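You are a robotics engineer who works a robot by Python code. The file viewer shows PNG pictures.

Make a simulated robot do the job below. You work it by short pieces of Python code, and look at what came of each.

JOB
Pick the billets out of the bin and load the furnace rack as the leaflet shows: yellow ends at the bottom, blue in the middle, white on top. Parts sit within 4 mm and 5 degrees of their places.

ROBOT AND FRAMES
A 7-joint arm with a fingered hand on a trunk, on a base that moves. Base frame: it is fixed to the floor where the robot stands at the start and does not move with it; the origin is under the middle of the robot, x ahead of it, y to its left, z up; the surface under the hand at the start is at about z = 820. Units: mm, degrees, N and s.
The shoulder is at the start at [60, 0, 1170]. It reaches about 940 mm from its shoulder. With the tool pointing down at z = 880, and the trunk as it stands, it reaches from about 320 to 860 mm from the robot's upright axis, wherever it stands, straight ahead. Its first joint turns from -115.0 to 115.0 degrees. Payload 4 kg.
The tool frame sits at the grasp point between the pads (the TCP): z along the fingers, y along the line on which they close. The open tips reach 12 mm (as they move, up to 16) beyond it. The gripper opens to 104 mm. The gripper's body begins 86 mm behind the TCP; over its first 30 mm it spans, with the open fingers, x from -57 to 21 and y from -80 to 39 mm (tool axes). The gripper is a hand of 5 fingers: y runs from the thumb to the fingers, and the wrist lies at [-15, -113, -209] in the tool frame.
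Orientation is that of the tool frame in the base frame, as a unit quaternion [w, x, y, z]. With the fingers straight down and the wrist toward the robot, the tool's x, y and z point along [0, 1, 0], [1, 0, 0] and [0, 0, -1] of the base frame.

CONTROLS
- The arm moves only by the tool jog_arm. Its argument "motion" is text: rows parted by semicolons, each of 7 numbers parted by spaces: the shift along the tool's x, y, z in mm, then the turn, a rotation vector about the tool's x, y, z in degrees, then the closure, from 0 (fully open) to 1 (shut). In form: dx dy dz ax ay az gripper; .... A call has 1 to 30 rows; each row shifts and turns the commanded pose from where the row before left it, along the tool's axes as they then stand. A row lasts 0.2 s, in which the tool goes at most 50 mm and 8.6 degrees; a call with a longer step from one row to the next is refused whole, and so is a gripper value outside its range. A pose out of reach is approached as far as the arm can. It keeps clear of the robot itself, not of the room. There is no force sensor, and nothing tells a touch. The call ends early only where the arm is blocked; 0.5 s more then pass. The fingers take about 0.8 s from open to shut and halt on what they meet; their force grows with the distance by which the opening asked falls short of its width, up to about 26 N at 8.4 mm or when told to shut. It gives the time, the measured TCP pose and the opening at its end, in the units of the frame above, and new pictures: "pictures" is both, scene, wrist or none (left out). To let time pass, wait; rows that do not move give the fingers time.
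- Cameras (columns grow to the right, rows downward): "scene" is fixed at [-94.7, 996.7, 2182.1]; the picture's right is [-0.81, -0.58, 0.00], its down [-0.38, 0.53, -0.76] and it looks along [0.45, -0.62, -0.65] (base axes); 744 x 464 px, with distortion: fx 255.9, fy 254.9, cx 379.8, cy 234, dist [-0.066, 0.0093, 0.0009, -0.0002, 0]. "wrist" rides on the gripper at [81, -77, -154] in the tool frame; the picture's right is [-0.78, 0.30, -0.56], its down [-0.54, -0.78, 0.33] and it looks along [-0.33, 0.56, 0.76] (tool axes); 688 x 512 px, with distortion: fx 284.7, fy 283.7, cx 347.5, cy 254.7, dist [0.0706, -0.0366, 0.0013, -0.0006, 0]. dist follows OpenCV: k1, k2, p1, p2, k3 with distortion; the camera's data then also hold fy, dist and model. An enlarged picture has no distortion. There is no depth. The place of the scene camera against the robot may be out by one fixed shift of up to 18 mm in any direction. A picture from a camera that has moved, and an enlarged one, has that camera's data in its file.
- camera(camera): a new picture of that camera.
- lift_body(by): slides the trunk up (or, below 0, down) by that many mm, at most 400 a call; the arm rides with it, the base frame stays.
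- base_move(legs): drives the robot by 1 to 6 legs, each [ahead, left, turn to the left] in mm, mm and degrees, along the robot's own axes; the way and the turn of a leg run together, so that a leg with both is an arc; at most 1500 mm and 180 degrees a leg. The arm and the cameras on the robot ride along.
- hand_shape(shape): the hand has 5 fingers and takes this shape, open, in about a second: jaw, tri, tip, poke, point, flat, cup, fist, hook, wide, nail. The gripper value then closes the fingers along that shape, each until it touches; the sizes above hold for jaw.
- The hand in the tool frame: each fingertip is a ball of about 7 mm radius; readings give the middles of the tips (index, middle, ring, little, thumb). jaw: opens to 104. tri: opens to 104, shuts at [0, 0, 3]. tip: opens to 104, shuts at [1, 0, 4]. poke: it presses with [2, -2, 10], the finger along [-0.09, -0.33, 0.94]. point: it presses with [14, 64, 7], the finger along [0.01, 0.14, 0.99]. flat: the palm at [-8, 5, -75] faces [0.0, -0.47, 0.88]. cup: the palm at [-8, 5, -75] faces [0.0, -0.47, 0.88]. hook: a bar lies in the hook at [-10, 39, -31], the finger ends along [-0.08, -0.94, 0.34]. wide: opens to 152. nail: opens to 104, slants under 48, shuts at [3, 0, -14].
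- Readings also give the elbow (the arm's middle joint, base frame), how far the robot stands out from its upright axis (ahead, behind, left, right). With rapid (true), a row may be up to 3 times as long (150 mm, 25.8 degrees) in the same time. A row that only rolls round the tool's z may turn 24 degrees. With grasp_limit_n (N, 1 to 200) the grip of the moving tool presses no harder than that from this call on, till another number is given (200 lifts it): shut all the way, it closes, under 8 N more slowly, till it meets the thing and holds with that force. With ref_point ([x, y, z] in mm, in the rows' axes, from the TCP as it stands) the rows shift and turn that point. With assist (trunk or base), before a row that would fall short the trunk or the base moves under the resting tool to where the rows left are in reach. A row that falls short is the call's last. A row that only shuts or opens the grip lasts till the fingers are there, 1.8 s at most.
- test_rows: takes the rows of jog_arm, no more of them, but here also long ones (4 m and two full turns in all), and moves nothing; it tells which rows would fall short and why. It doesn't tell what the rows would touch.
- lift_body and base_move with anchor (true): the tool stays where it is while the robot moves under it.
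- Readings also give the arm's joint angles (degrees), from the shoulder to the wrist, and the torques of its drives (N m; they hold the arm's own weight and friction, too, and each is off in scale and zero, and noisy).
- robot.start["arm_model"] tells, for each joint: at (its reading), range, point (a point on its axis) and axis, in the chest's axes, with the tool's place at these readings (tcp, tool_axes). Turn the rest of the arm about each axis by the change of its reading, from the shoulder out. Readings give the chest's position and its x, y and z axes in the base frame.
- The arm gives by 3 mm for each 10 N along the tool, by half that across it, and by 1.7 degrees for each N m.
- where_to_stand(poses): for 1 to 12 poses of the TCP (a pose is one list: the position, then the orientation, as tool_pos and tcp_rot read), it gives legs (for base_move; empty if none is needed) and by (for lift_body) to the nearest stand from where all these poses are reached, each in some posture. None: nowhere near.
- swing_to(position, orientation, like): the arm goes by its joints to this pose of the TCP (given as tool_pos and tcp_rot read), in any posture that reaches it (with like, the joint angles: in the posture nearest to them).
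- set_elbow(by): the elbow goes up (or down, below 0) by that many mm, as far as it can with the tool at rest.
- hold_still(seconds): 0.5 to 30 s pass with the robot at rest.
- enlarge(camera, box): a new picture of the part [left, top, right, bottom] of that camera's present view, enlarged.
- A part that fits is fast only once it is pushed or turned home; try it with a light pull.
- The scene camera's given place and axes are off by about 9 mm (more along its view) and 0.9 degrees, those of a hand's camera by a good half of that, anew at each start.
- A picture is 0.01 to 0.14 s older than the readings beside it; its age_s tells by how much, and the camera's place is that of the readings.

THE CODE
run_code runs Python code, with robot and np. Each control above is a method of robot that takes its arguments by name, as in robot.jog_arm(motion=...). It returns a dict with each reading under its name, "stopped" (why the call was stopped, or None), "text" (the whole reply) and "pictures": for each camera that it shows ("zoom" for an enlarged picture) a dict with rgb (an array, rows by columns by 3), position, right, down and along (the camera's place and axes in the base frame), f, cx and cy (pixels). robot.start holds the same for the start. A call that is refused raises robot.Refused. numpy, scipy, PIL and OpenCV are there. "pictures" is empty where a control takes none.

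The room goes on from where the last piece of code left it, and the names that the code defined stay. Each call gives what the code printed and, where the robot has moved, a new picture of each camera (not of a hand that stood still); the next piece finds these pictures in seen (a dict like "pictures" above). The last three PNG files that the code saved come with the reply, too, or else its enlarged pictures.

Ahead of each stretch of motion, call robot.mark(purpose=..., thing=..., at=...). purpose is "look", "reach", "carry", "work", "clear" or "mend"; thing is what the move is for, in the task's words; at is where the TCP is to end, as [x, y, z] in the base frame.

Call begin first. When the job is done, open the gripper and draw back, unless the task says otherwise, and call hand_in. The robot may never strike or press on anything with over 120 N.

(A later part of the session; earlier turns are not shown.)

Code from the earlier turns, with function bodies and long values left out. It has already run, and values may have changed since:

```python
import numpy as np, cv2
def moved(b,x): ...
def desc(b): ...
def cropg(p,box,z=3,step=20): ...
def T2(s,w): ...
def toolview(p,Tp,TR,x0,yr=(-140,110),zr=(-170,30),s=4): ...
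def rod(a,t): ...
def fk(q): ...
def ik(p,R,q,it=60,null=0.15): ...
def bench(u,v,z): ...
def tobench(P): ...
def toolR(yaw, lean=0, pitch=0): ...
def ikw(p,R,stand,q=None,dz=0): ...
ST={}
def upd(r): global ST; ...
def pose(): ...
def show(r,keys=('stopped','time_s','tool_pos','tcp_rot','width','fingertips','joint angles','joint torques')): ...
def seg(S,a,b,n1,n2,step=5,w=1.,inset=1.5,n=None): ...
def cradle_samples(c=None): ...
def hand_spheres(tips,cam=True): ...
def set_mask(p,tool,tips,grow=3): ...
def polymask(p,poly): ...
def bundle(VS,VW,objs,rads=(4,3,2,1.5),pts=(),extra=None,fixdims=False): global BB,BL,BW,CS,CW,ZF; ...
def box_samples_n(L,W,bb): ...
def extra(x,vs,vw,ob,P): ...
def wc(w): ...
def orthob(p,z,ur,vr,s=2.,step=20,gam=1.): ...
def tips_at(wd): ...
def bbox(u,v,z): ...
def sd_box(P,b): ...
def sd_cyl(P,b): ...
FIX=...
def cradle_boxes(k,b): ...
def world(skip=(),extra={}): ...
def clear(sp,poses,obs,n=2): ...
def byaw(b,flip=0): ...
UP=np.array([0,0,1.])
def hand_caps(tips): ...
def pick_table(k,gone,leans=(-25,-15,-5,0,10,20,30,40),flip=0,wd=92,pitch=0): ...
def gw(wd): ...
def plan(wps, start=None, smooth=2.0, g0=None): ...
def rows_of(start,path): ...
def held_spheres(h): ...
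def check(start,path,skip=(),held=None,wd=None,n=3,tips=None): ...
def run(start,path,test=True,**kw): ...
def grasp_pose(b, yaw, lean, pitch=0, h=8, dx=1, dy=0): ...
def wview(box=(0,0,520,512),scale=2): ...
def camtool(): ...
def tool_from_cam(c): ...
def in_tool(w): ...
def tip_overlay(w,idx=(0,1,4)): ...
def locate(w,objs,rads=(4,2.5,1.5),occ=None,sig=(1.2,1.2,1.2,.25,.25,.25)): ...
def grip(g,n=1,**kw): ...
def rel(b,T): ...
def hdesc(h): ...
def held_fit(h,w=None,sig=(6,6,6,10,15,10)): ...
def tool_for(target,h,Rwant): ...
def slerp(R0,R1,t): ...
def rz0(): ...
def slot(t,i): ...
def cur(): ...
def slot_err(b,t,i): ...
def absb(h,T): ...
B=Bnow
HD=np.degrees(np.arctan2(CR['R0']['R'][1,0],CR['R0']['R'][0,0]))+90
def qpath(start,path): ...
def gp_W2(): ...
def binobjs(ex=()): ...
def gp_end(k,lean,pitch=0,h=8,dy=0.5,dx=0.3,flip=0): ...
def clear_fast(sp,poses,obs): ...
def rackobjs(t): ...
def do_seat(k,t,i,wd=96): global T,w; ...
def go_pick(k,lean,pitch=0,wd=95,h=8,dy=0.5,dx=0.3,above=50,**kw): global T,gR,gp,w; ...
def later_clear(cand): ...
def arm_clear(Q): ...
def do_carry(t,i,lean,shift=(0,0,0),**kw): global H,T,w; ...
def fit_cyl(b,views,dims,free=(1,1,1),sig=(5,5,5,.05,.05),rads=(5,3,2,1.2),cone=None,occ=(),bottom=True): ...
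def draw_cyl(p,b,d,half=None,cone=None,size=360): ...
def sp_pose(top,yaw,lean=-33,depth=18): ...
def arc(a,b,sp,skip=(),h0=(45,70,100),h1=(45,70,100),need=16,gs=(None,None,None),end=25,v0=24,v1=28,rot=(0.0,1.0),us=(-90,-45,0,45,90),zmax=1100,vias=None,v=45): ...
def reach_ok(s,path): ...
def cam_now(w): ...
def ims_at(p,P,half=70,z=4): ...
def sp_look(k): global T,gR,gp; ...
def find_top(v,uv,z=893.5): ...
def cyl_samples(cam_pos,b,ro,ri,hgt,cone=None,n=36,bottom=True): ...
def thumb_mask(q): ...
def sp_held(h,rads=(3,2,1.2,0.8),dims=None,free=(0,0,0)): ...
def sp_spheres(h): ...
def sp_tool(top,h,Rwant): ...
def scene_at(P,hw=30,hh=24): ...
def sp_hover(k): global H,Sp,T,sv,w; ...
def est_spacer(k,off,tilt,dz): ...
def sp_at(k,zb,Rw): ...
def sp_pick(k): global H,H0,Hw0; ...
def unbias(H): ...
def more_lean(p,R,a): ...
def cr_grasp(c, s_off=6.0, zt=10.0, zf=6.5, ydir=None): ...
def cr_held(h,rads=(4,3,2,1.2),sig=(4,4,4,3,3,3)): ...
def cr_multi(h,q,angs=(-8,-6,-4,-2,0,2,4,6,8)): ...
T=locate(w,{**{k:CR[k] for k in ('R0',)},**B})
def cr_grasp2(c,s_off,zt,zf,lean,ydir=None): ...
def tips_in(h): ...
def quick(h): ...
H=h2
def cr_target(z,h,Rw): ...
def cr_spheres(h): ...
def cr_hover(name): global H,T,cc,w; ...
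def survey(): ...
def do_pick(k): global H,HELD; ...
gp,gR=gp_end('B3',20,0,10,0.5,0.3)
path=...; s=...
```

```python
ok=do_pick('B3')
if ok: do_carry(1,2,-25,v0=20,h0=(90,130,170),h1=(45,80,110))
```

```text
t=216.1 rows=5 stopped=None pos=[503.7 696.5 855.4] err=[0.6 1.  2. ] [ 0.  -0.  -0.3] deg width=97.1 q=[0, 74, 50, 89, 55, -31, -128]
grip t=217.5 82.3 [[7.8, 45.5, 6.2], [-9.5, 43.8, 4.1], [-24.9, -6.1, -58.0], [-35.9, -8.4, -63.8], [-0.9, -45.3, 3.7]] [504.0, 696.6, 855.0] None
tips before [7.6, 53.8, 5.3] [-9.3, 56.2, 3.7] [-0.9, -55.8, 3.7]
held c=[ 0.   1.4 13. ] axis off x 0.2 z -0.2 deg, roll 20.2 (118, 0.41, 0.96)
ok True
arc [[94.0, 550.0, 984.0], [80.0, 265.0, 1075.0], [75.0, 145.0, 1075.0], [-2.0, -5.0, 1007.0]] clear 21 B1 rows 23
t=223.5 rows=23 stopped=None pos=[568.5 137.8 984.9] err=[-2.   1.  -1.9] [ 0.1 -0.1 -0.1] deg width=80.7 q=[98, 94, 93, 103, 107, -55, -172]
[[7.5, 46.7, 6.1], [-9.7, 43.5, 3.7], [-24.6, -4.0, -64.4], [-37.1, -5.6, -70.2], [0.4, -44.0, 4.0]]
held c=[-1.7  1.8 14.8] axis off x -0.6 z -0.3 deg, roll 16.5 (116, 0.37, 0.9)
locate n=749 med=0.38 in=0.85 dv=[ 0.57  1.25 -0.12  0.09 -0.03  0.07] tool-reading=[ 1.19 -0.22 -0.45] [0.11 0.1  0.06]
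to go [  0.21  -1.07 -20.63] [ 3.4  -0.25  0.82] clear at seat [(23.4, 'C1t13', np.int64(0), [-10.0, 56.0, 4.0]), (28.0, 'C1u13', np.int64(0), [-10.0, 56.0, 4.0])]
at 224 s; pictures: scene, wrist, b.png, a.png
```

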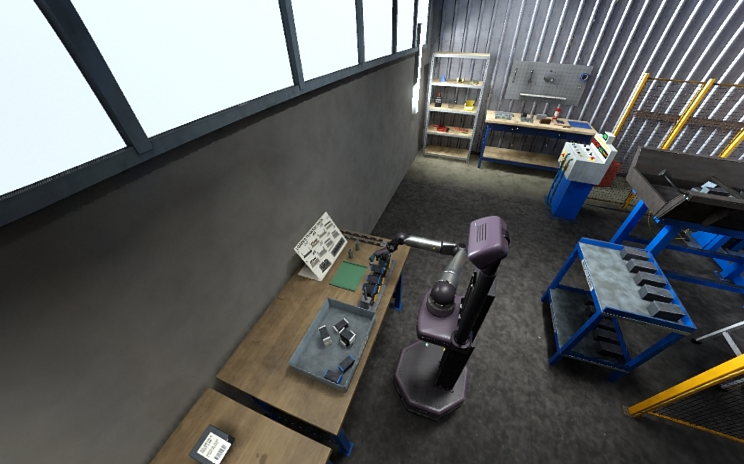

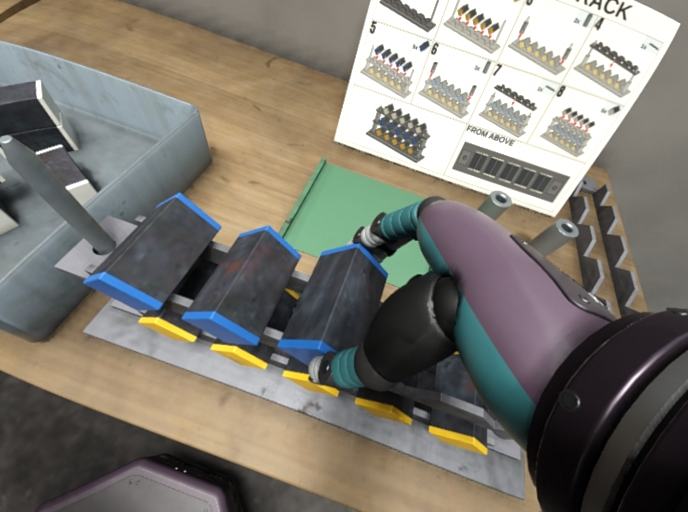

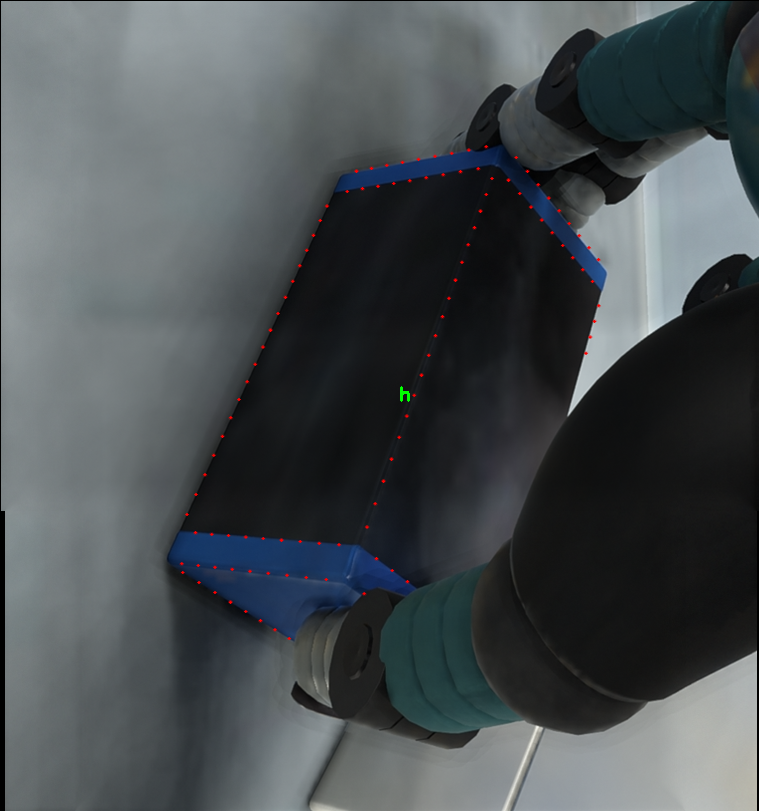

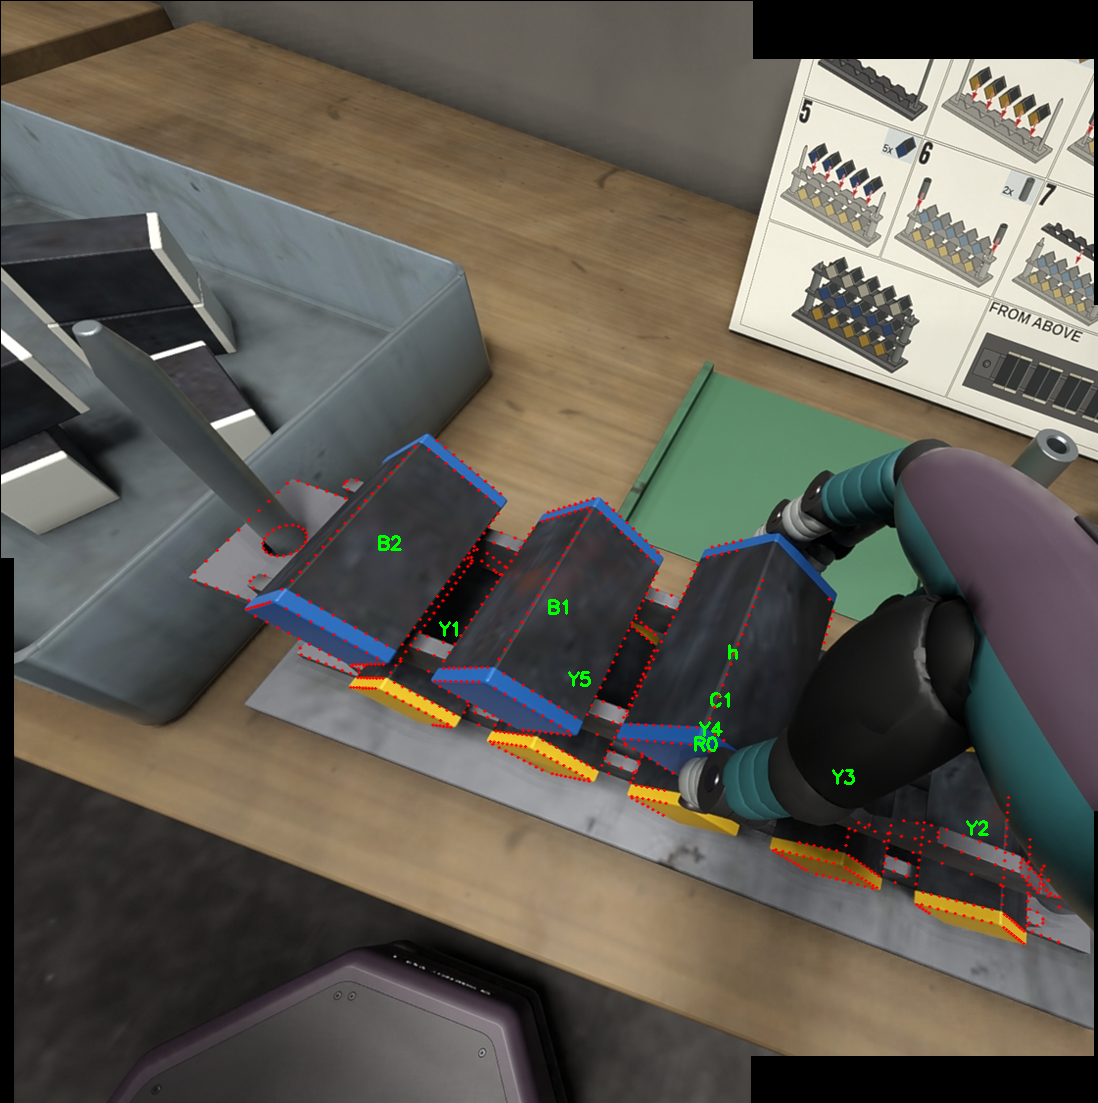

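```python
print(ST['elbow'],tobench(np.array(ST['elbow'])),ST["joints allow a turn about the tool's z of"],ST['joint angles'])
pp,pR=tool_for(slot(1,2),H,T[1])
s,path=plan([(pp+UP*10,pR,None,14),(pp-UP*1.0,pR,None,7)],start=T,smooth=1.6)
print(robot.test_rows(motion='; '.join(rows_of(s,path)))['text']); print(qpath(s,path))
```

```text
[163.3, -121.3, 1146.5] [-465.95 -135.55 1146.5 ] [360.0, 0.0] [97.5, 94.2, 93.4, 102.9, 106.8, -55.0, -172.1]
every row is in reach
fingertips at the last pose, as now bent (base frame): [[611.0, 159.0, 963.0], [614.0, 143.0, 956.0], [582.0, 85.0, 1010.0], [584.0, 72.0, 1010.0], [528.0, 125.0, 961.0]]
[[  97   98   95  102  105  -57 -172    1]
 [  97  103   97  101  103  -61 -172    3]
 [  97  106   99  101  101  -63 -172    3]
 [  96  107  100  101   99  -64 -172    3]]
at 224 s; pictures: scene, wrist
```

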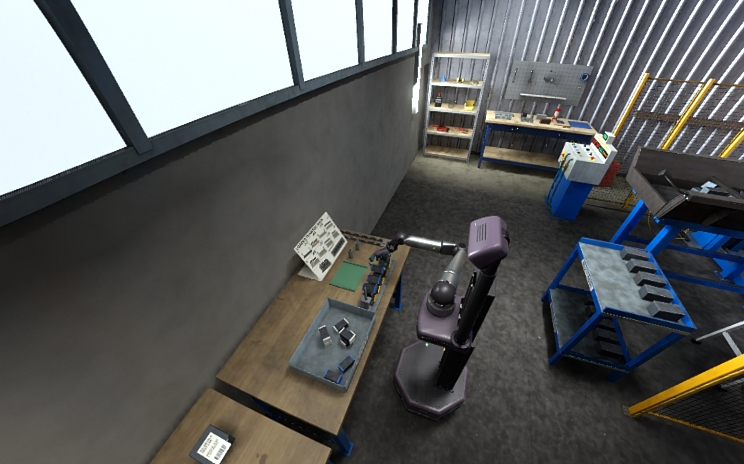

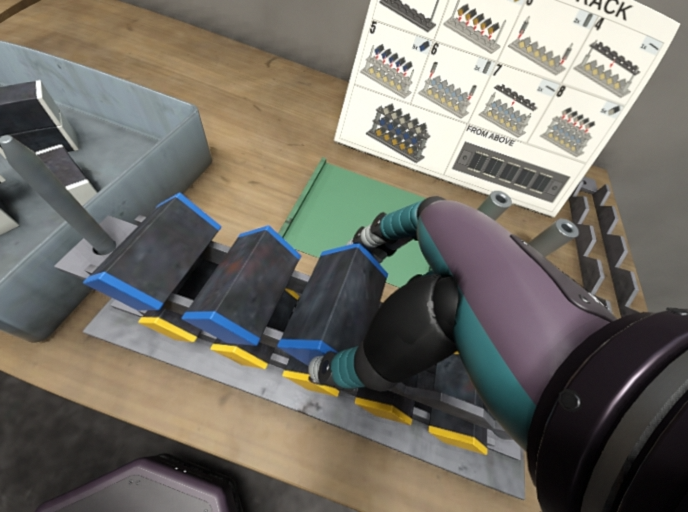

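```python
do_seat('B3',1,2)
print(ST['elbow'],ST['joint angles'])
gp,gR=gp_end('B5',-8,0,8,0.5,0.3)
s,path=arc(T,(gp,gR),hand_spheres(tips_at(96)),gs=(None,gw(95),gw(95)),end=55,v0=28,v1=32,h1=(70,100,135),h0=(50,75,100))
print(reach_ok(s,path)); print(qpath(s,path))
```

```text
t=224.6 rows=4 stopped=None pos=[571.  137.2 968.7] err=[0.8 0.6 5.9] [-0.2 -0.1 -0.3] deg width=80.6 q=[95, 114, 108, 101, 93, -72, -172]
grip t=226.1 95.0 [[9.1, 55.3, 3.9], [-7.3, 55.5, 4.0], [-25.5, -6.6, -55.1], [-36.3, -8.6, -61.7], [0.3, -56.2, 3.3]] [570.5, 137.6, 969.0] None
locate n=739 med=0.42 in=0.87 dv=[ 0.85  2.01 -0.49 -0.06 -0.07 -0.11] tool-reading=[-0.88 -1.01 -1.75] [0.02 0.04 0.01]
held c=[-3.6  1.9 17.4] axis off x -0.2 z -0.1 deg, roll 17.4 (115, 0.35, 0.9)
SEATED B3 off (u,v,z)=[-0.4 -0.3  0.2] turn=[ 0.8 -0.1  0.2]
[174.6, -88.1, 1025.7] [94.6, 114.3, 107.4, 100.7, 93.0, -71.9, -172.2]
arc [[-3.0, -5.0, 1017.0], [-0.0, 145.0, 1050.0], [-0.0, 265.0, 1050.0], [5.0, 639.0, 922.0]] clear 16 B3 rows 20
True
[[  95  113  107  101   94  -71 -172    0]
 [  94  110  108  101   96  -71 -170    0]
 [  94  107  108  103   97  -71 -167    0]
 [  93  105  108  108   96  -69 -160    0]
 [  91  102  107  114   93  -67 -152    0]
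 [  87   98  106  118   90  -65 -142    0]
 [  83   94  105  122   86  -63 -132    0]
 [  78   89  104  125   82  -62 -122    0]
 [  71   85  102  127   77  -62 -112    0]
 [  63   82   99  127   73  -62 -101    0]
 [  55   79   95  127   68  -63  -92    0]
 [  46   77   91  125   64  -65  -84    0]
 [  36   75   87  122   62  -67  -78    0]
 [  27   75   83  118   61  -69  -73    0]
 [  18   75   80  113   60  -71  -70    0]
 [   9   75   77  107   61  -72  -68    0]
 [   1   76   74  100   61  -72  -67    0]
 [  -6   77   71   93   62  -73  -67    0]
 [ -10   78   69   89   63  -72  -67    0]
 [ -11   78   67   88   63  -71  -66    0]]
at 226 s; pictures: scene, wrist, a.png
```

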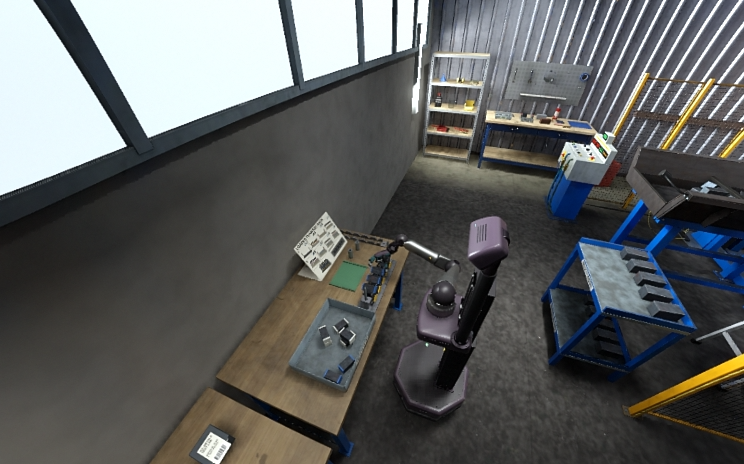

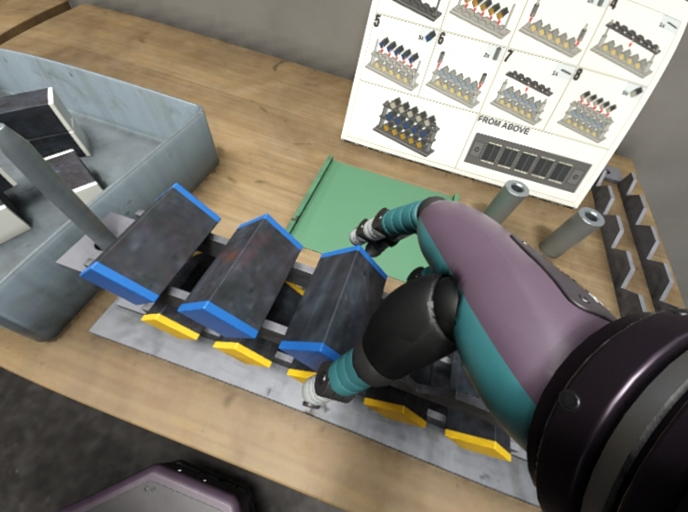

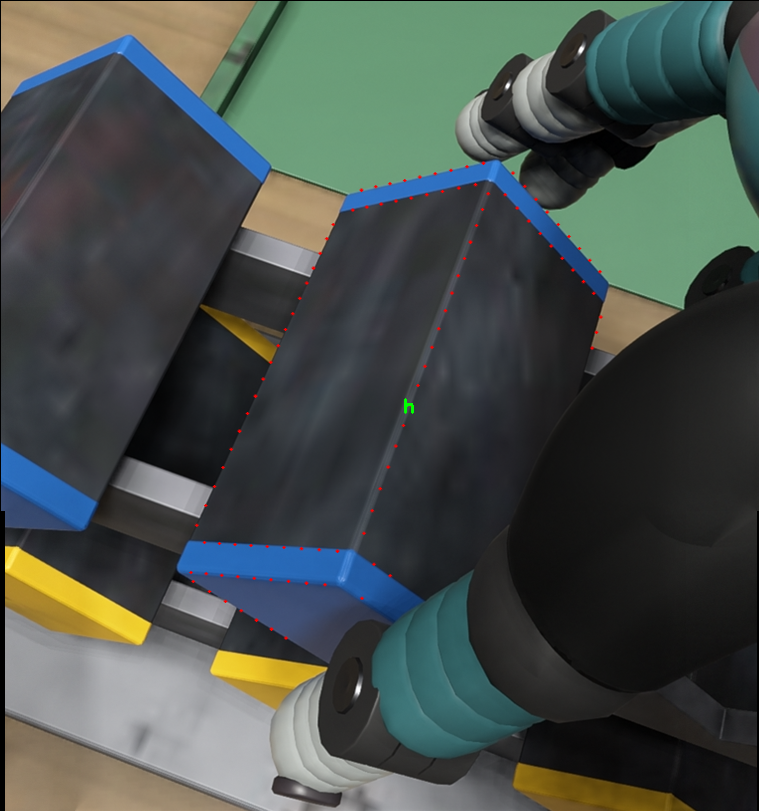

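```python
def armpts(q):
    c=np.array(ST['chest position']); A=np.array(ST['chest axes']).T
    p,R,pts,axs=fk(np.array(q[:7],float)); P=c+pts@A.T
    return P
def armclear(qs,rad=55):
    out=[]; obs=world(skip=('floor',))
    for q in qs:
        P=armpts(q); S=np.array([np.r_[P[a]+(P[b]-P[a])*t,rad] for a,b in((1,3),(3,5),(5,6)) for t in np.linspace(0,1,10)])
        d=clear(S,[(np.zeros(3),np.eye(3))],obs,1)[0]
        out.append((round(float(d[0])),d[1],tobench(P[3]).round().astype(int).tolist(),tobench(P[5]).round().astype(int).tolist()))
    return out
for x in armclear(qpath(s,path)): print(x)
print(list(FIX))
```

```text
(91, 'postR', [-446, -114, 1032], [-117, -121, 1151])
(102, 'postR', [-441, -121, 1049], [-114, -118, 1172])
(122, 'postR', [-442, -127, 1067], [-115, -106, 1191])
(132, 'B3', [-436, -131, 1078], [-116, -70, 1206])
(137, 'B3', [-424, -136, 1096], [-117, -22, 1218])
(147, 'B1', [-400, -140, 1120], [-112, 26, 1228])
(142, 'postL', [-376, -140, 1145], [-113, 73, 1235])
(129, 'postL', [-346, -136, 1175], [-115, 119, 1242])
(117, 'postL', [-305, -123, 1200], [-116, 168, 1240])
(110, 'postL', [-261, -103, 1218], [-112, 214, 1233])
(112, 'postL', [-221, -75, 1236], [-114, 257, 1221])
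(122, 'postL', [-182, -39, 1248], [-112, 301, 1209])
(147, 'postL', [-145, 7, 1260], [-112, 350, 1198])
(163, 'postL', [-117, 53, 1260], [-110, 394, 1182])
(156, 'wN', [-97, 101, 1260], [-110, 440, 1172])
(146, 'wN', [-85, 153, 1260], [-112, 488, 1162])
(133, 'wN', [-79, 200, 1255], [-109, 532, 1148])
(120, 'wN', [-79, 242, 1249], [-106, 571, 1134])
(107, 'wN', [-81, 265, 1243], [-106, 593, 1122])
(97, 'wN', [-82, 271, 1243], [-104, 595, 1112])
['floor', 'table', 'wN', 'wF', 'wR', 'wL', 'plate', 'postL', 'postR', 'tray', 'leaflet']
at 226 s; pictures: none, as the robot has not moved
```

```python
go_pick('B5',-9,h=8,above=60)
```

```text
arc [[-3.0, -5.0, 1017.0], [-0.0, 145.0, 1050.0], [-0.0, 265.0, 1050.0], [5.0, 638.0, 927.0]] clear 16 B3 rows 20
[(3.8, 'B3', 0, [8.0, 53.0, -6.0]), (19.3, 'wN', 19, [-0.0, -56.0, -2.0]), (24.8, 'wL', 19, [8.0, 55.0, 3.0])]
t=231.2 rows=20 stopped=None pos=[391.9 754.3 911.3] err=[-0.7 -0.9 -1. ] [-0.3  0.   0.2] deg width=95.0 q=[-6, 95, 86, 90, 47, -85, -76]
locate n=261 med=0.40 in=0.82 dv=[ 0.36  0.67 -1.39 -0.11 -0.02 -0.09] tool-reading=[-0.15  0.1  -0.93] [-0.08  0.08  0.11]
B5 refit moved [ 0.  -0.  -0.2] (145, 0.41, 0.81)
clear [(3.4, 'B5', np.int64(0), [-0.0, -53.0, -13.0]), (15.9, 'B4', np.int64(0), [-43.0, 4.0, -40.0]), (18.6, 'wN', np.int64(0), [-0.0, -56.0, -2.0]), (24.4, 'wL', np.int64(0), [8.0, 55.0, 3.0])]
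at 231 s; pictures: scene, wrist, b.png
```

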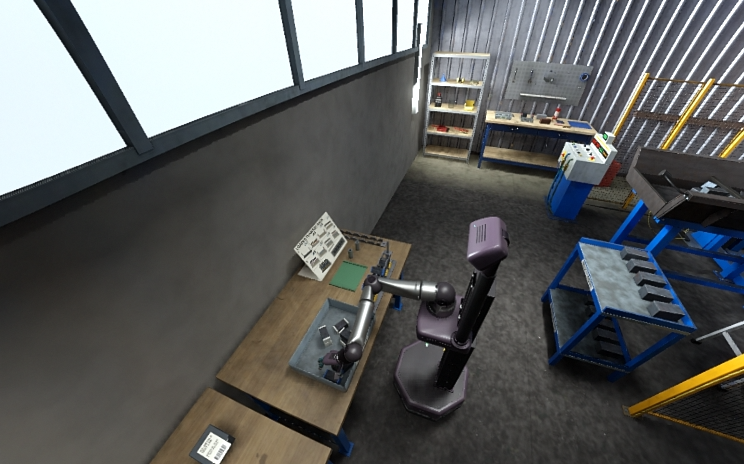

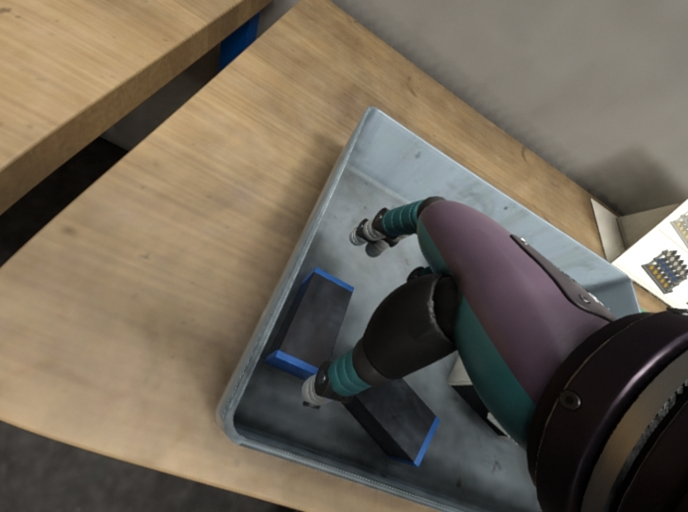

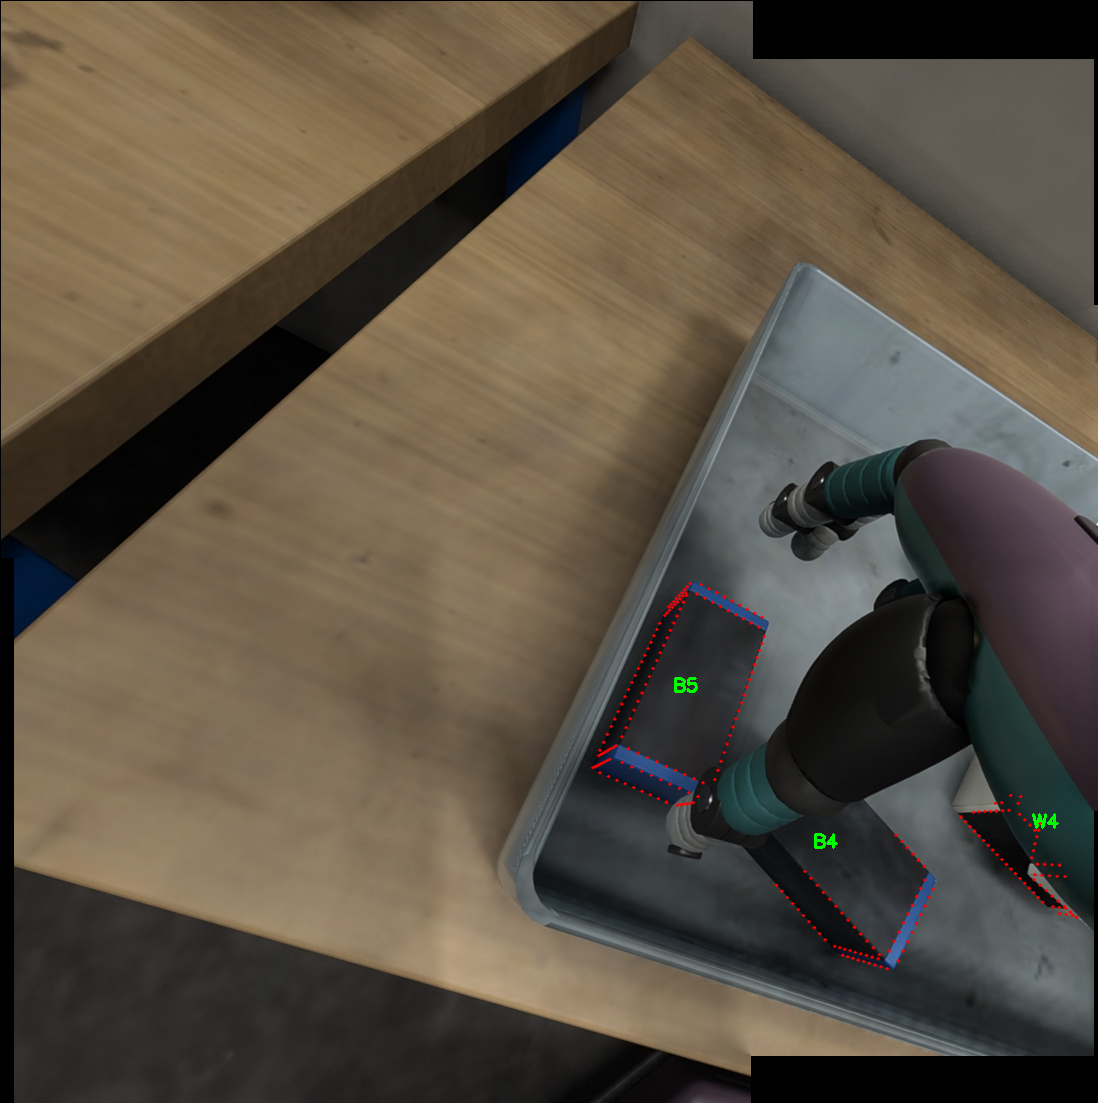

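```python
print(tobench(np.array(ST['elbow'])), armclear([ST['joint angles']]))
def qpath0(path,q=None):
    q=np.array(ST['joint angles'] if q is None else q,float); c=np.array(ST['chest position']); A=np.array(ST['chest axes']).T; out=[]
    for p,R,g in path:
        q,e=ik((p-c)@A,A.T@R,q,it=12,null=0.0); out.append(np.r_[q,e])
    return np.array(out)
s,path=plan([(gp+UP*20,gR,None,25),(gp,gR,None,14)],start=T)
qs=qpath0(path); print(qs.round(0)[-1],armclear(qs)[-1])
Hn=rel(B['B5'],(gp,gR)); pp,pR=tool_for(slot(1,3),Hn,toolR(HD,36))
s2,path2=arc((gp,gR),(pp,pR),np.vstack([hand_spheres(tips_at(80)),held_spheres(Hn)]),skip=('B5',),v0=20,h0=(90,130,170),h1=(45,80,110))
q2=qpath0(path2,qs[-1][:7])
for a,b in zip(q2.round(0).astype(int),armclear(q2)): print(a,b)
```

```text
[ -68.9   248.02 1140.6 ] [(78, 'postL', [-71, 247, 1139], [-112, 594, 1117])]
[ -7. 100.  82.  88.  42. -81. -73.   0.] (41, 'wN', [-75, 251, 1108], [-110, 595, 1057])
arc [[5.0, 638.0, 942.0], [2.0, 265.0, 1100.0], [2.0, 145.0, 1100.0], [0.0, -65.0, 1004.0]] clear 20 B3 rows 25
[ -7 100  82  88  42 -81 -73   0] (46, 'wN', [-75, 250, 1111], [-110, 595, 1062])
[ -6  99  83  89  43 -82 -74   0] (59, 'wN', [-74, 249, 1117], [-110, 595, 1075])
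[ -6  97  85  89  45 -84 -75   0] (69, 'postL', [-72, 249, 1127], [-110, 595, 1094])
[ -6  95  86  90  46 -85 -76   0] (76, 'postL', [-71, 248, 1137], [-110, 595, 1113])
[ -6  94  88  91  48 -86 -76   0] (84, 'postL', [-70, 246, 1146], [-110, 594, 1133])
[ -4  92  89  93  50 -88 -78   0] (89, 'postL', [-68, 234, 1157], [-110, 581, 1152])
[  0  90  90  97  53 -91 -80   0] (98, 'postL', [-67, 208, 1170], [-110, 556, 1170])
[  5  88  91 102  55 -93 -82   0] (112, 'postL', [-69, 177, 1183], [-110, 525, 1188])
[ 11  86  93 106  58 -95 -85   0] (128, 'postL', [-74, 146, 1196], [-110, 494, 1206])
[ 16  84  95 110  61 -97 -88   0] (145, 'postL', [-83, 115, 1209], [-111, 463, 1223])
[ 21  82  97 113  63 -99 -92   0] (164, 'postL', [-95, 84, 1221], [-111, 433, 1240])
[  27   80  100  116   66 -100  -96    0] (183, 'postL', [-111, 53, 1232], [-111, 402, 1257])
[  33   78  102  118   68 -100 -101    0] (195, 'postL', [-131, 23, 1243], [-111, 371, 1273])
[  39   77  105  119   70 -101 -106    0] (190, 'postL', [-154, -5, 1251], [-111, 341, 1289])
[  45   76  108  121   71 -101 -112    0] (186, 'postL', [-180, -31, 1256], [-111, 309, 1300])
[  52   76  109  122   71 -100 -118    0] (180, 'postL', [-209, -57, 1255], [-112, 276, 1303])
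[  59   77  109  123   70  -98 -124    0] (173, 'postL', [-240, -80, 1251], [-112, 242, 1301])
[  65   78  108  124   67  -96 -130    0] (166, 'postL', [-271, -99, 1243], [-112, 209, 1292])
[  70   80  106  125   64  -93 -135    0] (156, 'postL', [-302, -114, 1232], [-112, 177, 1275])
[  76   82  103  125   59  -89 -140    0] (148, 'postL', [-331, -125, 1220], [-112, 146, 1254])
[  80   84   99  125   55  -85 -145    0] (147, 'postL', [-359, -132, 1208], [-113, 115, 1232])
[  85   85   95  123   50  -80 -149    0] (132, 'B1', [-384, -137, 1198], [-113, 84, 1209])
[  88   87   92  122   46  -76 -152    0] (112, 'B3', [-402, -139, 1187], [-113, 59, 1186])
[  89   89   89  121   42  -74 -152    0] (94, 'B3', [-410, -139, 1179], [-114, 47, 1169])
[  89   89   88  121   41  -73 -152    0] (87, 'B3', [-410, -139, 1175], [-114, 46, 1162])
at 231 s; pictures: none, as the robot has not moved
```

```python
ok=do_pick('B5'); print(armclear([ST['joint angles']]))
if ok: do_carry(1,3,36,v0=20,h0=(90,130,170),h1=(45,80,110))
print(armclear([ST['joint angles']]))
```

```text
t=232.8 rows=5 stopped=None pos=[393.2 755.6 853.6] err=[0.6 0.4 1.3] [ 0.3 -0.1 -0.4] deg width=95.0 q=[-6, 100, 82, 88, 41, -81, -73]
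grip t=234.9 76.9 [[8.8, 41.2, 3.6], [-9.5, 42.0, 4.7], [-25.3, -6.4, -62.4], [-35.7, -7.3, -68.6], [0.2, -46.9, 4.3]] [393.0, 755.8, 853.5] None
tips before [9.1, 55.3, 3.9] [-7.3, 55.5, 4.0] [0.3, -56.2, 3.3]
held c=[-0.6 -0.9 11. ] axis off x -0.0 z 0.2 deg, roll -8.6 (119, 0.33, 0.91)
ok True
[(42, 'wN', [-75, 250, 1109], [-111, 594, 1058])]
arc [[5.0, 639.0, 943.0], [2.0, 265.0, 1100.0], [2.0, 145.0, 1100.0], [1.0, -65.0, 1003.0]] clear 20 B3 rows 25
t=241.0 rows=25 stopped=None pos=[589.5  79.7 982.7] err=[-0.4 -0.8 -0.8] [ 0.2 -0.2  0. ] deg width=76.6 q=[89, 86, 86, 121, 41, -71, -149]
[[8.8, 41.2, 3.6], [-8.8, 41.8, 3.7], [-25.1, -4.2, -64.5], [-37.3, -4.0, -70.5], [1.0, -47.3, 4.2]]
held c=[ 1.1 -0.8 12.5] axis off x -0.3 z 0.3 deg, roll -6.3 (122, 0.49, 0.93)
locate n=663 med=0.36 in=0.84 dv=[-2.6   0.22 -0.81  0.05  0.01  0.07] tool-reading=[-0.75  2.48 -1.75] [-0.    0.08 -0.05]
to go [  0.49  -1.94 -20.61] [-2.51  0.29  0.25] clear at seat [(18.7, 'B3', np.int64(0), [9.0, 42.0, -44.0]), (22.7, 'C1t13', np.int64(0), [8.0, 54.0, -1.0])]
[(87, 'B3', [-410, -142, 1196], [-116, 44, 1161])]
at 241 s; pictures: scene, wrist, b.png, a.png
```

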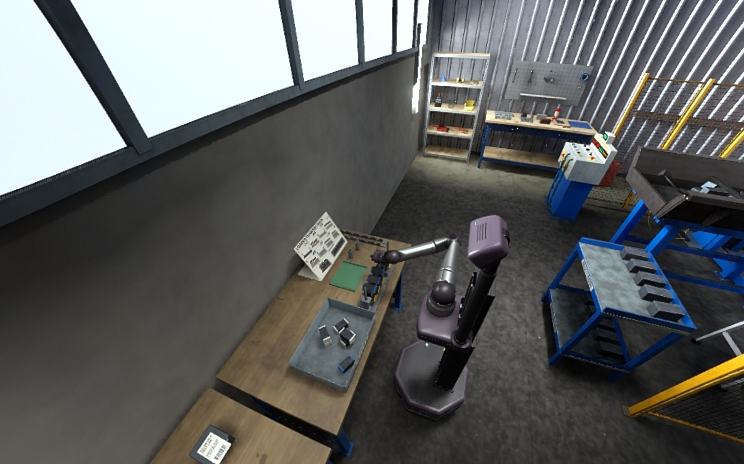

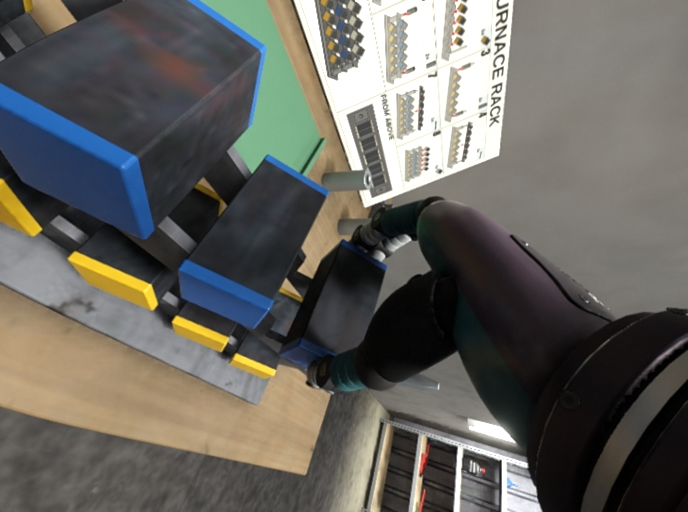

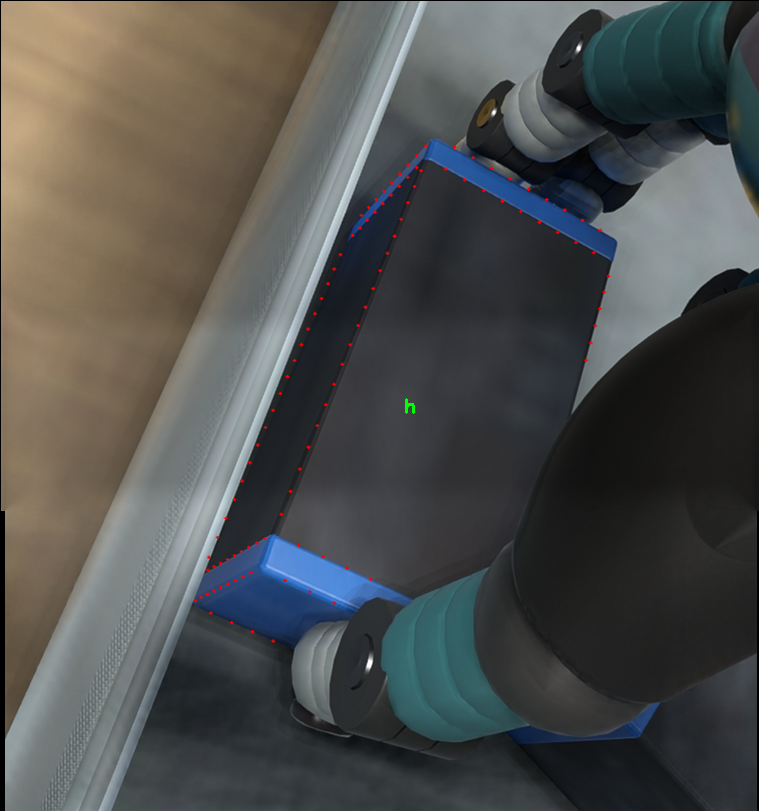

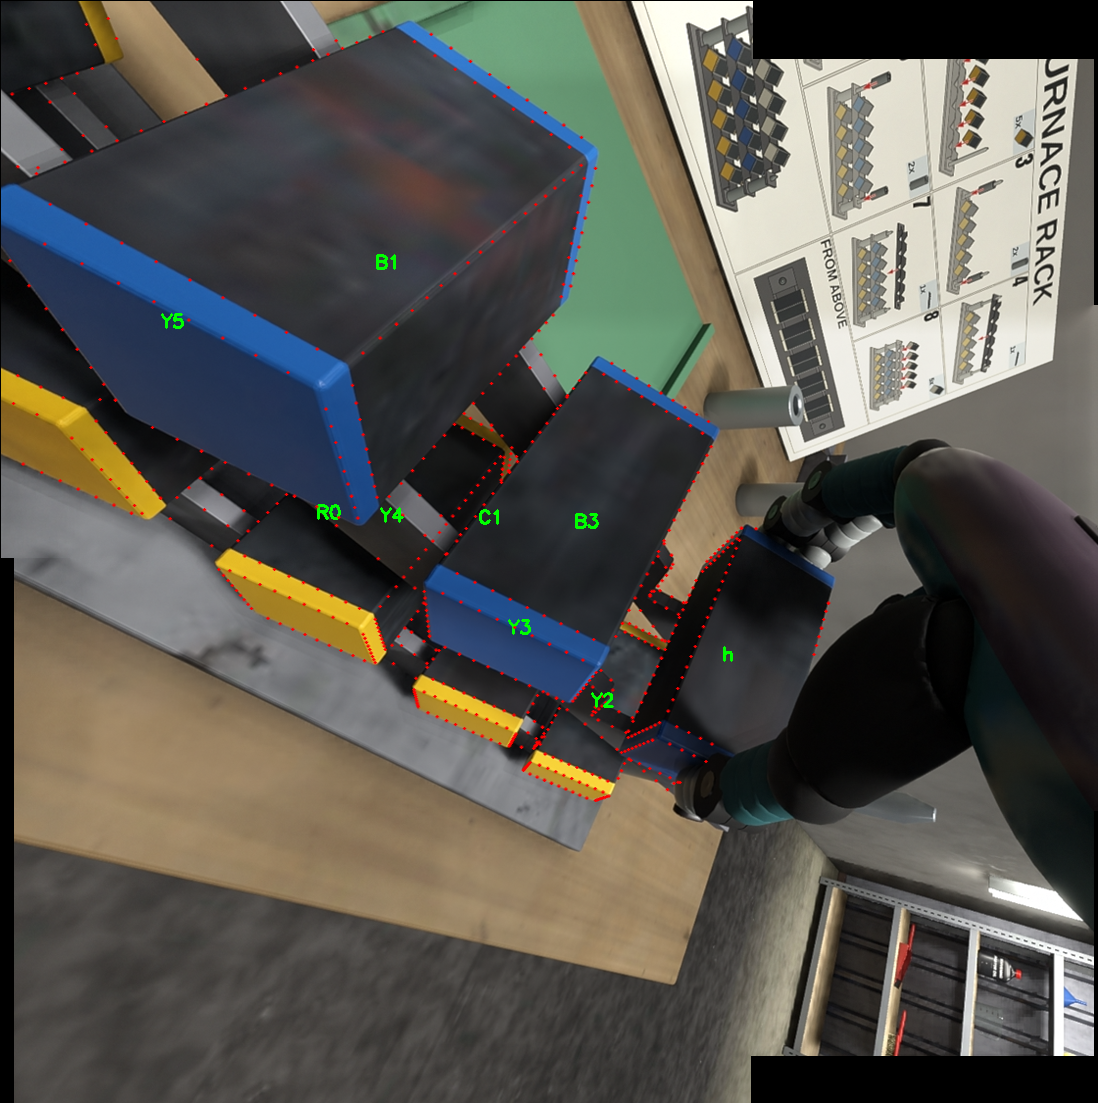

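```python
do_seat('B5',1,3)
pick_table('B4',[],leans=(-20,-15,-10,-5,0,5,10))
gp,gR=gp_end('B4',-10,0,8,0.5,0.3)
s,path=arc(T,(gp,gR),hand_spheres(tips_at(96)),gs=(None,gw(95),gw(95)),end=55,v0=28,v1=32,h1=(70,100,135),h0=(50,75,100))
print(reach_ok(s,path)); qs=qpath0(path+[(gp+UP*25,gR,0),(gp,gR,0)])
for a,b in zip(qs.round(0).astype(int),armclear(qs)): print(a,b)
```

```text
t=242.1 rows=4 stopped=None pos=[590.1  79.  962.9] err=[ 0.3 -1.5  3.6] [ 0.  -0.1 -0.2] deg width=76.6 q=[88, 87, 82, 122, 37, -72, -147]
grip t=243.6 96.7 [[8.4, 51.3, 4.5], [-8.5, 57.2, 4.1], [-25.1, -7.1, -56.5], [-36.1, -8.3, -61.9], [0.0, -56.8, 2.4]] [590.3, 78.8, 962.8] None
locate n=596 med=0.42 in=0.81 dv=[-3.03 -0.64 -0.48  0.08  0.02  0.07] tool-reading=[-0.98  2.01 -2.49] [0.1  0.03 0.04]
held c=[-1.5 -1.6 11.6] axis off x -2.3 z -0.6 deg, roll -7.9 (83, 0.54, 0.76)
SEATED B5 off (u,v,z)=[-1.1 -1.   2.3] turn=[-1.6 -2.  -1.3]
B4 yaw 82 -20:18 wN | -15:17 wN | -10:16 wN | -5:15 wN | 0:14 wN | 5:11 wN | 10:6 wN
arc [[0.0, -64.0, 1010.0], [-13.0, 145.0, 1050.0], [-13.0, 265.0, 1050.0], [-31.0, 558.0, 922.0]] clear 20 B5 rows 19
True
[  87   86   83  122   38  -72 -147    0] (69, 'B3', [-401, -141, 1188], [-115, 54, 1140])
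[  87   84   86  122   41  -73 -148    0] (88, 'B3', [-402, -140, 1200], [-115, 55, 1160])
[  87   82   89  123   46  -74 -150    0] (112, 'B3', [-400, -138, 1213], [-117, 64, 1184])
[  85   81   93  125   52  -75 -151    0] (127, 'B1', [-390, -136, 1221], [-120, 85, 1203])
[  83   80   96  126   59  -76 -151    0] (140, 'postL', [-374, -134, 1227], [-123, 111, 1220])
[  79   79   99  127   65  -78 -151    0] (135, 'postL', [-353, -129, 1232], [-125, 136, 1236])
[  75   78  102  128   70  -79 -151    0] (135, 'postL', [-329, -123, 1236], [-124, 161, 1250])
[  70   78  104  127   74  -79 -150    0] (135, 'postL', [-300, -114, 1238], [-121, 186, 1260])
[  64   78  105  126   77  -79 -149    0] (136, 'postL', [-270, -101, 1237], [-116, 212, 1265])
[  59   79  104  124   79  -78 -149    0] (137, 'postL', [-239, -85, 1233], [-108, 238, 1266])
[  53   80  103  123   80  -76 -148    0] (135, 'postL', [-211, -68, 1224], [-101, 262, 1258])
[  48   83  101  121   79  -74 -148    0] (132, 'postL', [-186, -50, 1209], [-93, 286, 1241])
[  43   85   98  119   78  -71 -148    0] (133, 'postL', [-163, -30, 1193], [-84, 310, 1223])
[  38   88   96  116   77  -67 -149    0] (133, 'postL', [-142, -7, 1174], [-74, 335, 1204])
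[  33   92   94  113   77  -64 -152    0] (109, 'postL', [-124, 18, 1155], [-63, 362, 1183])
[  28   95   93  108   77  -61 -155    0] (85, 'postL', [-110, 45, 1135], [-51, 389, 1161])
[  23   98   92  104   78  -57 -159    0] (62, 'postL', [-100, 72, 1115], [-39, 415, 1137])
[  21  100   91  101   79  -55 -162    0] (48, 'postL', [-96, 87, 1101], [-33, 430, 1119])
[  20  101   90  100   78  -54 -163    0] (43, 'postL', [-96, 90, 1096], [-31, 433, 1111])
[  20  104   88   99   76  -52 -163    0] (32, 'postL', [-99, 90, 1081], [-31, 433, 1081])
[  20  106   86   98   74  -50 -164    0] (25, 'postL', [-103, 91, 1068], [-31, 433, 1056])
at 244 s; pictures: scene, wrist, a.png
```

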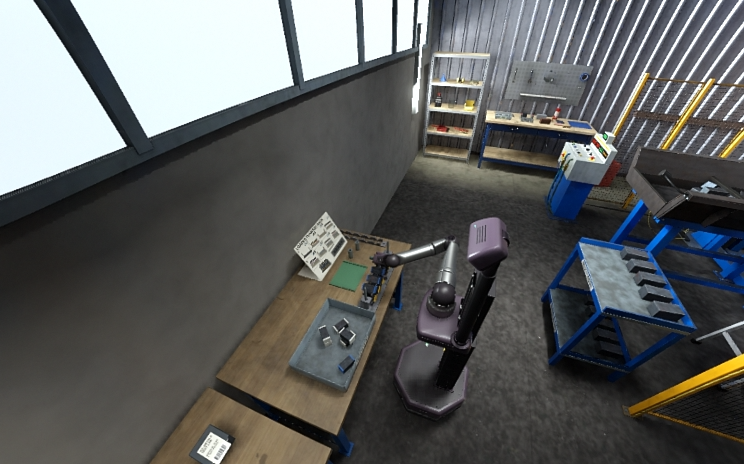

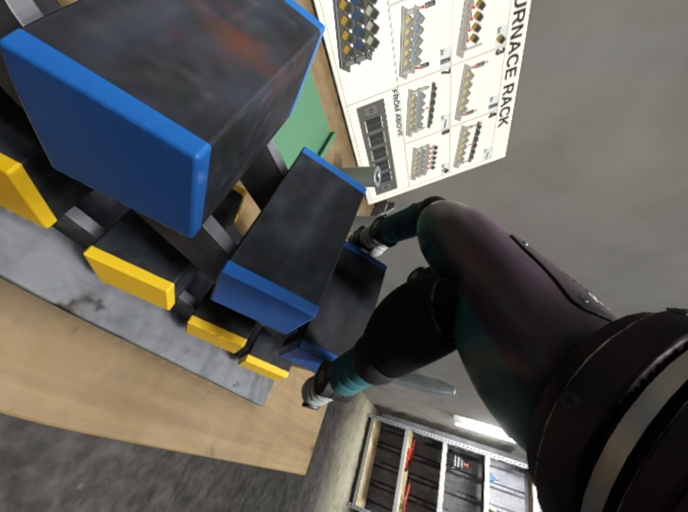

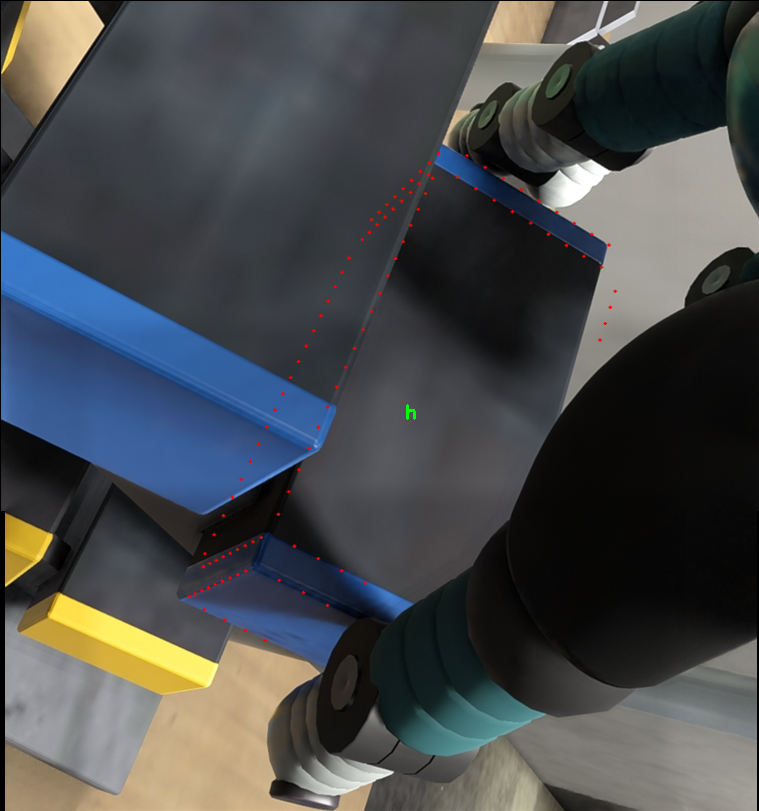

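```python
def selfmotion(q,steps=range(-12,13,2),d=4):
    q=np.array(q[:7],float); p,R,_,_=fk(q); out={0:q}
    for sg in (1,-1):
        x=q.copy(); nprev=None
        for i in range(1,max(abs(s) for s in steps)+1):
            pp,RR,pts,axs=fk(x); J=np.vstack([np.cross(axs,pp-pts).T/200,axs.T]); n=np.linalg.svd(J)[2][-1]
            if nprev is None:
                e0=fk(x)[2][3][2]; e1=fk(x+n)[2][3][2]; n=n*sg*np.sign(e1-e0)
            elif n@nprev<0: n=-n
            nprev=n; x,e=ik(p,R,x+n*d*2,it=8,null=0); out[sg*i]=x
    return [out[s] for s in steps]
for q in selfmotion(qs[-1],range(-2,19,2)): print(q.round(0),armclear([q]))
print('now')
for q in selfmotion(ST['joint angles'],range(0,19,2)): print(q.round(0),armclear([q]))
```

```text
[  20.  115.   93.   98.   68.  -58. -168.] [(27, 'B2', [-121, 97, 1017], [-31, 433, 1056])]
[  20.  106.   86.   98.   74.  -50. -164.] [(25, 'postL', [-103, 91, 1068], [-31, 433, 1056])]
[  19.   97.   78.   98.   80.  -41. -161.] [(38, 'postL', [-90, 94, 1121], [-31, 433, 1056])]
[  17.   89.   70.   98.   86.  -32. -159.] [(45, 'W1', [-83, 107, 1173], [-31, 433, 1056])]
[  13.   81.   63.   98.   93.  -24. -159.] [(45, 'W1', [-82, 128, 1220], [-31, 433, 1056])]
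[   9.   75.   55.   98.  102.  -17. -162.] [(45, 'W1', [-85, 152, 1257], [-31, 433, 1056])]
[   6.   70.   50.   98.  113.  -12. -169.] [(45, 'W1', [-90, 173, 1282], [-31, 433, 1056])]
[   5.   69.   48.   98.  118.  -10. -172.] [(45, 'W1', [-92, 179, 1289], [-31, 433, 1056])]
[   5.   69.   48.   98.  118.  -10. -172.] [(45, 'W1', [-92, 179, 1289], [-31, 433, 1056])]
[   5.   69.   48.   98.  118.  -10. -172.] [(45, 'W1', [-92, 179, 1289], [-31, 433, 1056])]
[   5.   69.   48.   98.  118.  -10. -172.] [(45, 'W1', [-92, 179, 1289], [-31, 433, 1056])]
now
[  88.   87.   82.  121.   37.  -72. -147.] [(64, 'B3', [-403, -141, 1185], [-115, 51, 1135])]
[  86.   77.   76.  121.   39.  -65. -139.] [(64, 'B3', [-392, -132, 1245], [-115, 51, 1135])]
[  83.   67.   70.  121.   41.  -59. -130.] [(64, 'B3', [-377, -113, 1300], [-115, 51, 1135])]
[  78.   59.   63.  121.   41.  -53. -122.] [(64, 'B3', [-358, -85, 1346], [-115, 51, 1135])]
[  73.   51.   55.  121.   41.  -47. -113.] [(64, 'B3', [-338, -54, 1383], [-115, 51, 1135])]
[  66.   45.   46.  121.   39.  -42. -105.] [(64, 'B3', [-318, -21, 1411], [-115, 51, 1135])]
[ 59.  41.  37. 121.  36. -38. -96.] [(64, 'B3', [-300, 11, 1429], [-115, 51, 1135])]
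[ 51.  38.  27. 121.  33. -35. -88.] [(64, 'B3', [-283, 41, 1442], [-115, 51, 1135])]
[ 43.  36.  18. 121.  29. -32. -80.] [(64, 'B3', [-268, 69, 1449], [-115, 51, 1135])]
[ 34.  35.   8. 121.  24. -30. -71.] [(64, 'B3', [-255, 95, 1453], [-115, 51, 1135])]
at 244 s; pictures: none, as the robot has not moved
```

```python
sm=selfmotion(ST['joint angles'],range(0,19,2))
Hn=rel(B['B4'],(gp,gR)); pp,pR=tool_for(slot(1,4),Hn,toolR(HD,35))
s2,path2=arc((gp,gR),(pp,pR),np.vstack([hand_spheres(tips_at(80)),held_spheres(Hn)]),skip=('B4',),v0=20,h0=(90,130,170),h1=(45,80,110))
print(clear(hand_spheres(tips_at(96)),[(pp+UP*z,pR) for z in (0,10,20,40)],world(),3))
for j in (3,4,6):
    qs=qpath0(path+[(gp+UP*25,gR,0),(gp,gR,0)],sm[j]); ac=armclear(qs); print(j,qs[-1].round(0),min(ac),ac[-1],np.abs(qs).max(0).round(0))
    q2=qpath0(path2,qs[-1][:7]); ac=armclear(q2); print('  ',q2[-1].round(0),min(ac),ac[-1],np.abs(q2).max(0).round(0))
```

```text
arc [[-31.0, 558.0, 942.0], [75.0, 265.0, 1050.0], [66.0, 145.0, 1050.0], [1.0, -137.0, 1039.0]] clear 17 wN rows 25
[(20.8, 'B5', np.int64(0), [9.0, 45.0, -37.0]), (22.2, 'C1t14', np.int64(0), [8.0, 54.0, -1.0]), (26.0, 'C1u14', np.int64(0), [8.0, 55.0, 3.0])]
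3 [  14.   83.   65.   98.   91.  -27. -159.    0.] (45, 'W1', [-82, 121, 1205], [-31, 433, 1056]) (45, 'W1', [-82, 121, 1205], [-31, 433, 1056]) [ 80.  83.  88. 128.  99.  53. 161.   0.]
   [  86.   57.   64.  113.   51.  -38. -135.    0.] (51, 'W1', [-82, 120, 1208], [-31, 433, 1061]) (88, 'B5', [-400, -84, 1357], [-113, -30, 1164]) [ 88.  83.  81. 115. 105.  46. 164.   0.]
4 [  11.   77.   59.   98.   98.  -20. -160.    0.] (45, 'W1', [-83, 141, 1241], [-31, 433, 1056]) (45, 'W1', [-83, 141, 1241], [-31, 433, 1056]) [ 74.  77.  79. 128. 108.  47. 164.   0.]
   [  81.   49.   55.  113.   49.  -32. -125.    0.] (51, 'W1', [-84, 140, 1244], [-31, 433, 1061]) (88, 'B5', [-377, -55, 1392], [-113, -30, 1164]) [ 81.  77.  75. 115. 112.  39. 167.   0.]
6 [   6.   70.   49.   98.  115.  -11. -170.    0.] (45, 'W1', [-91, 175, 1285], [-31, 433, 1056]) (45, 'W1', [-91, 175, 1285], [-31, 433, 1056]) [ 59.  70.  59. 128. 134.  38. 172.   0.]
   [  73.   43.   44.  113.   44.  -26. -113.    0.] (51, 'W1', [-92, 173, 1287], [-31, 433, 1061]) (88, 'B5', [-351, -21, 1421], [-113, -30, 1164]) [ 73.  70.  67. 115. 124.  33. 172.   0.]
at 244 s; pictures: none, as the robot has not moved
```

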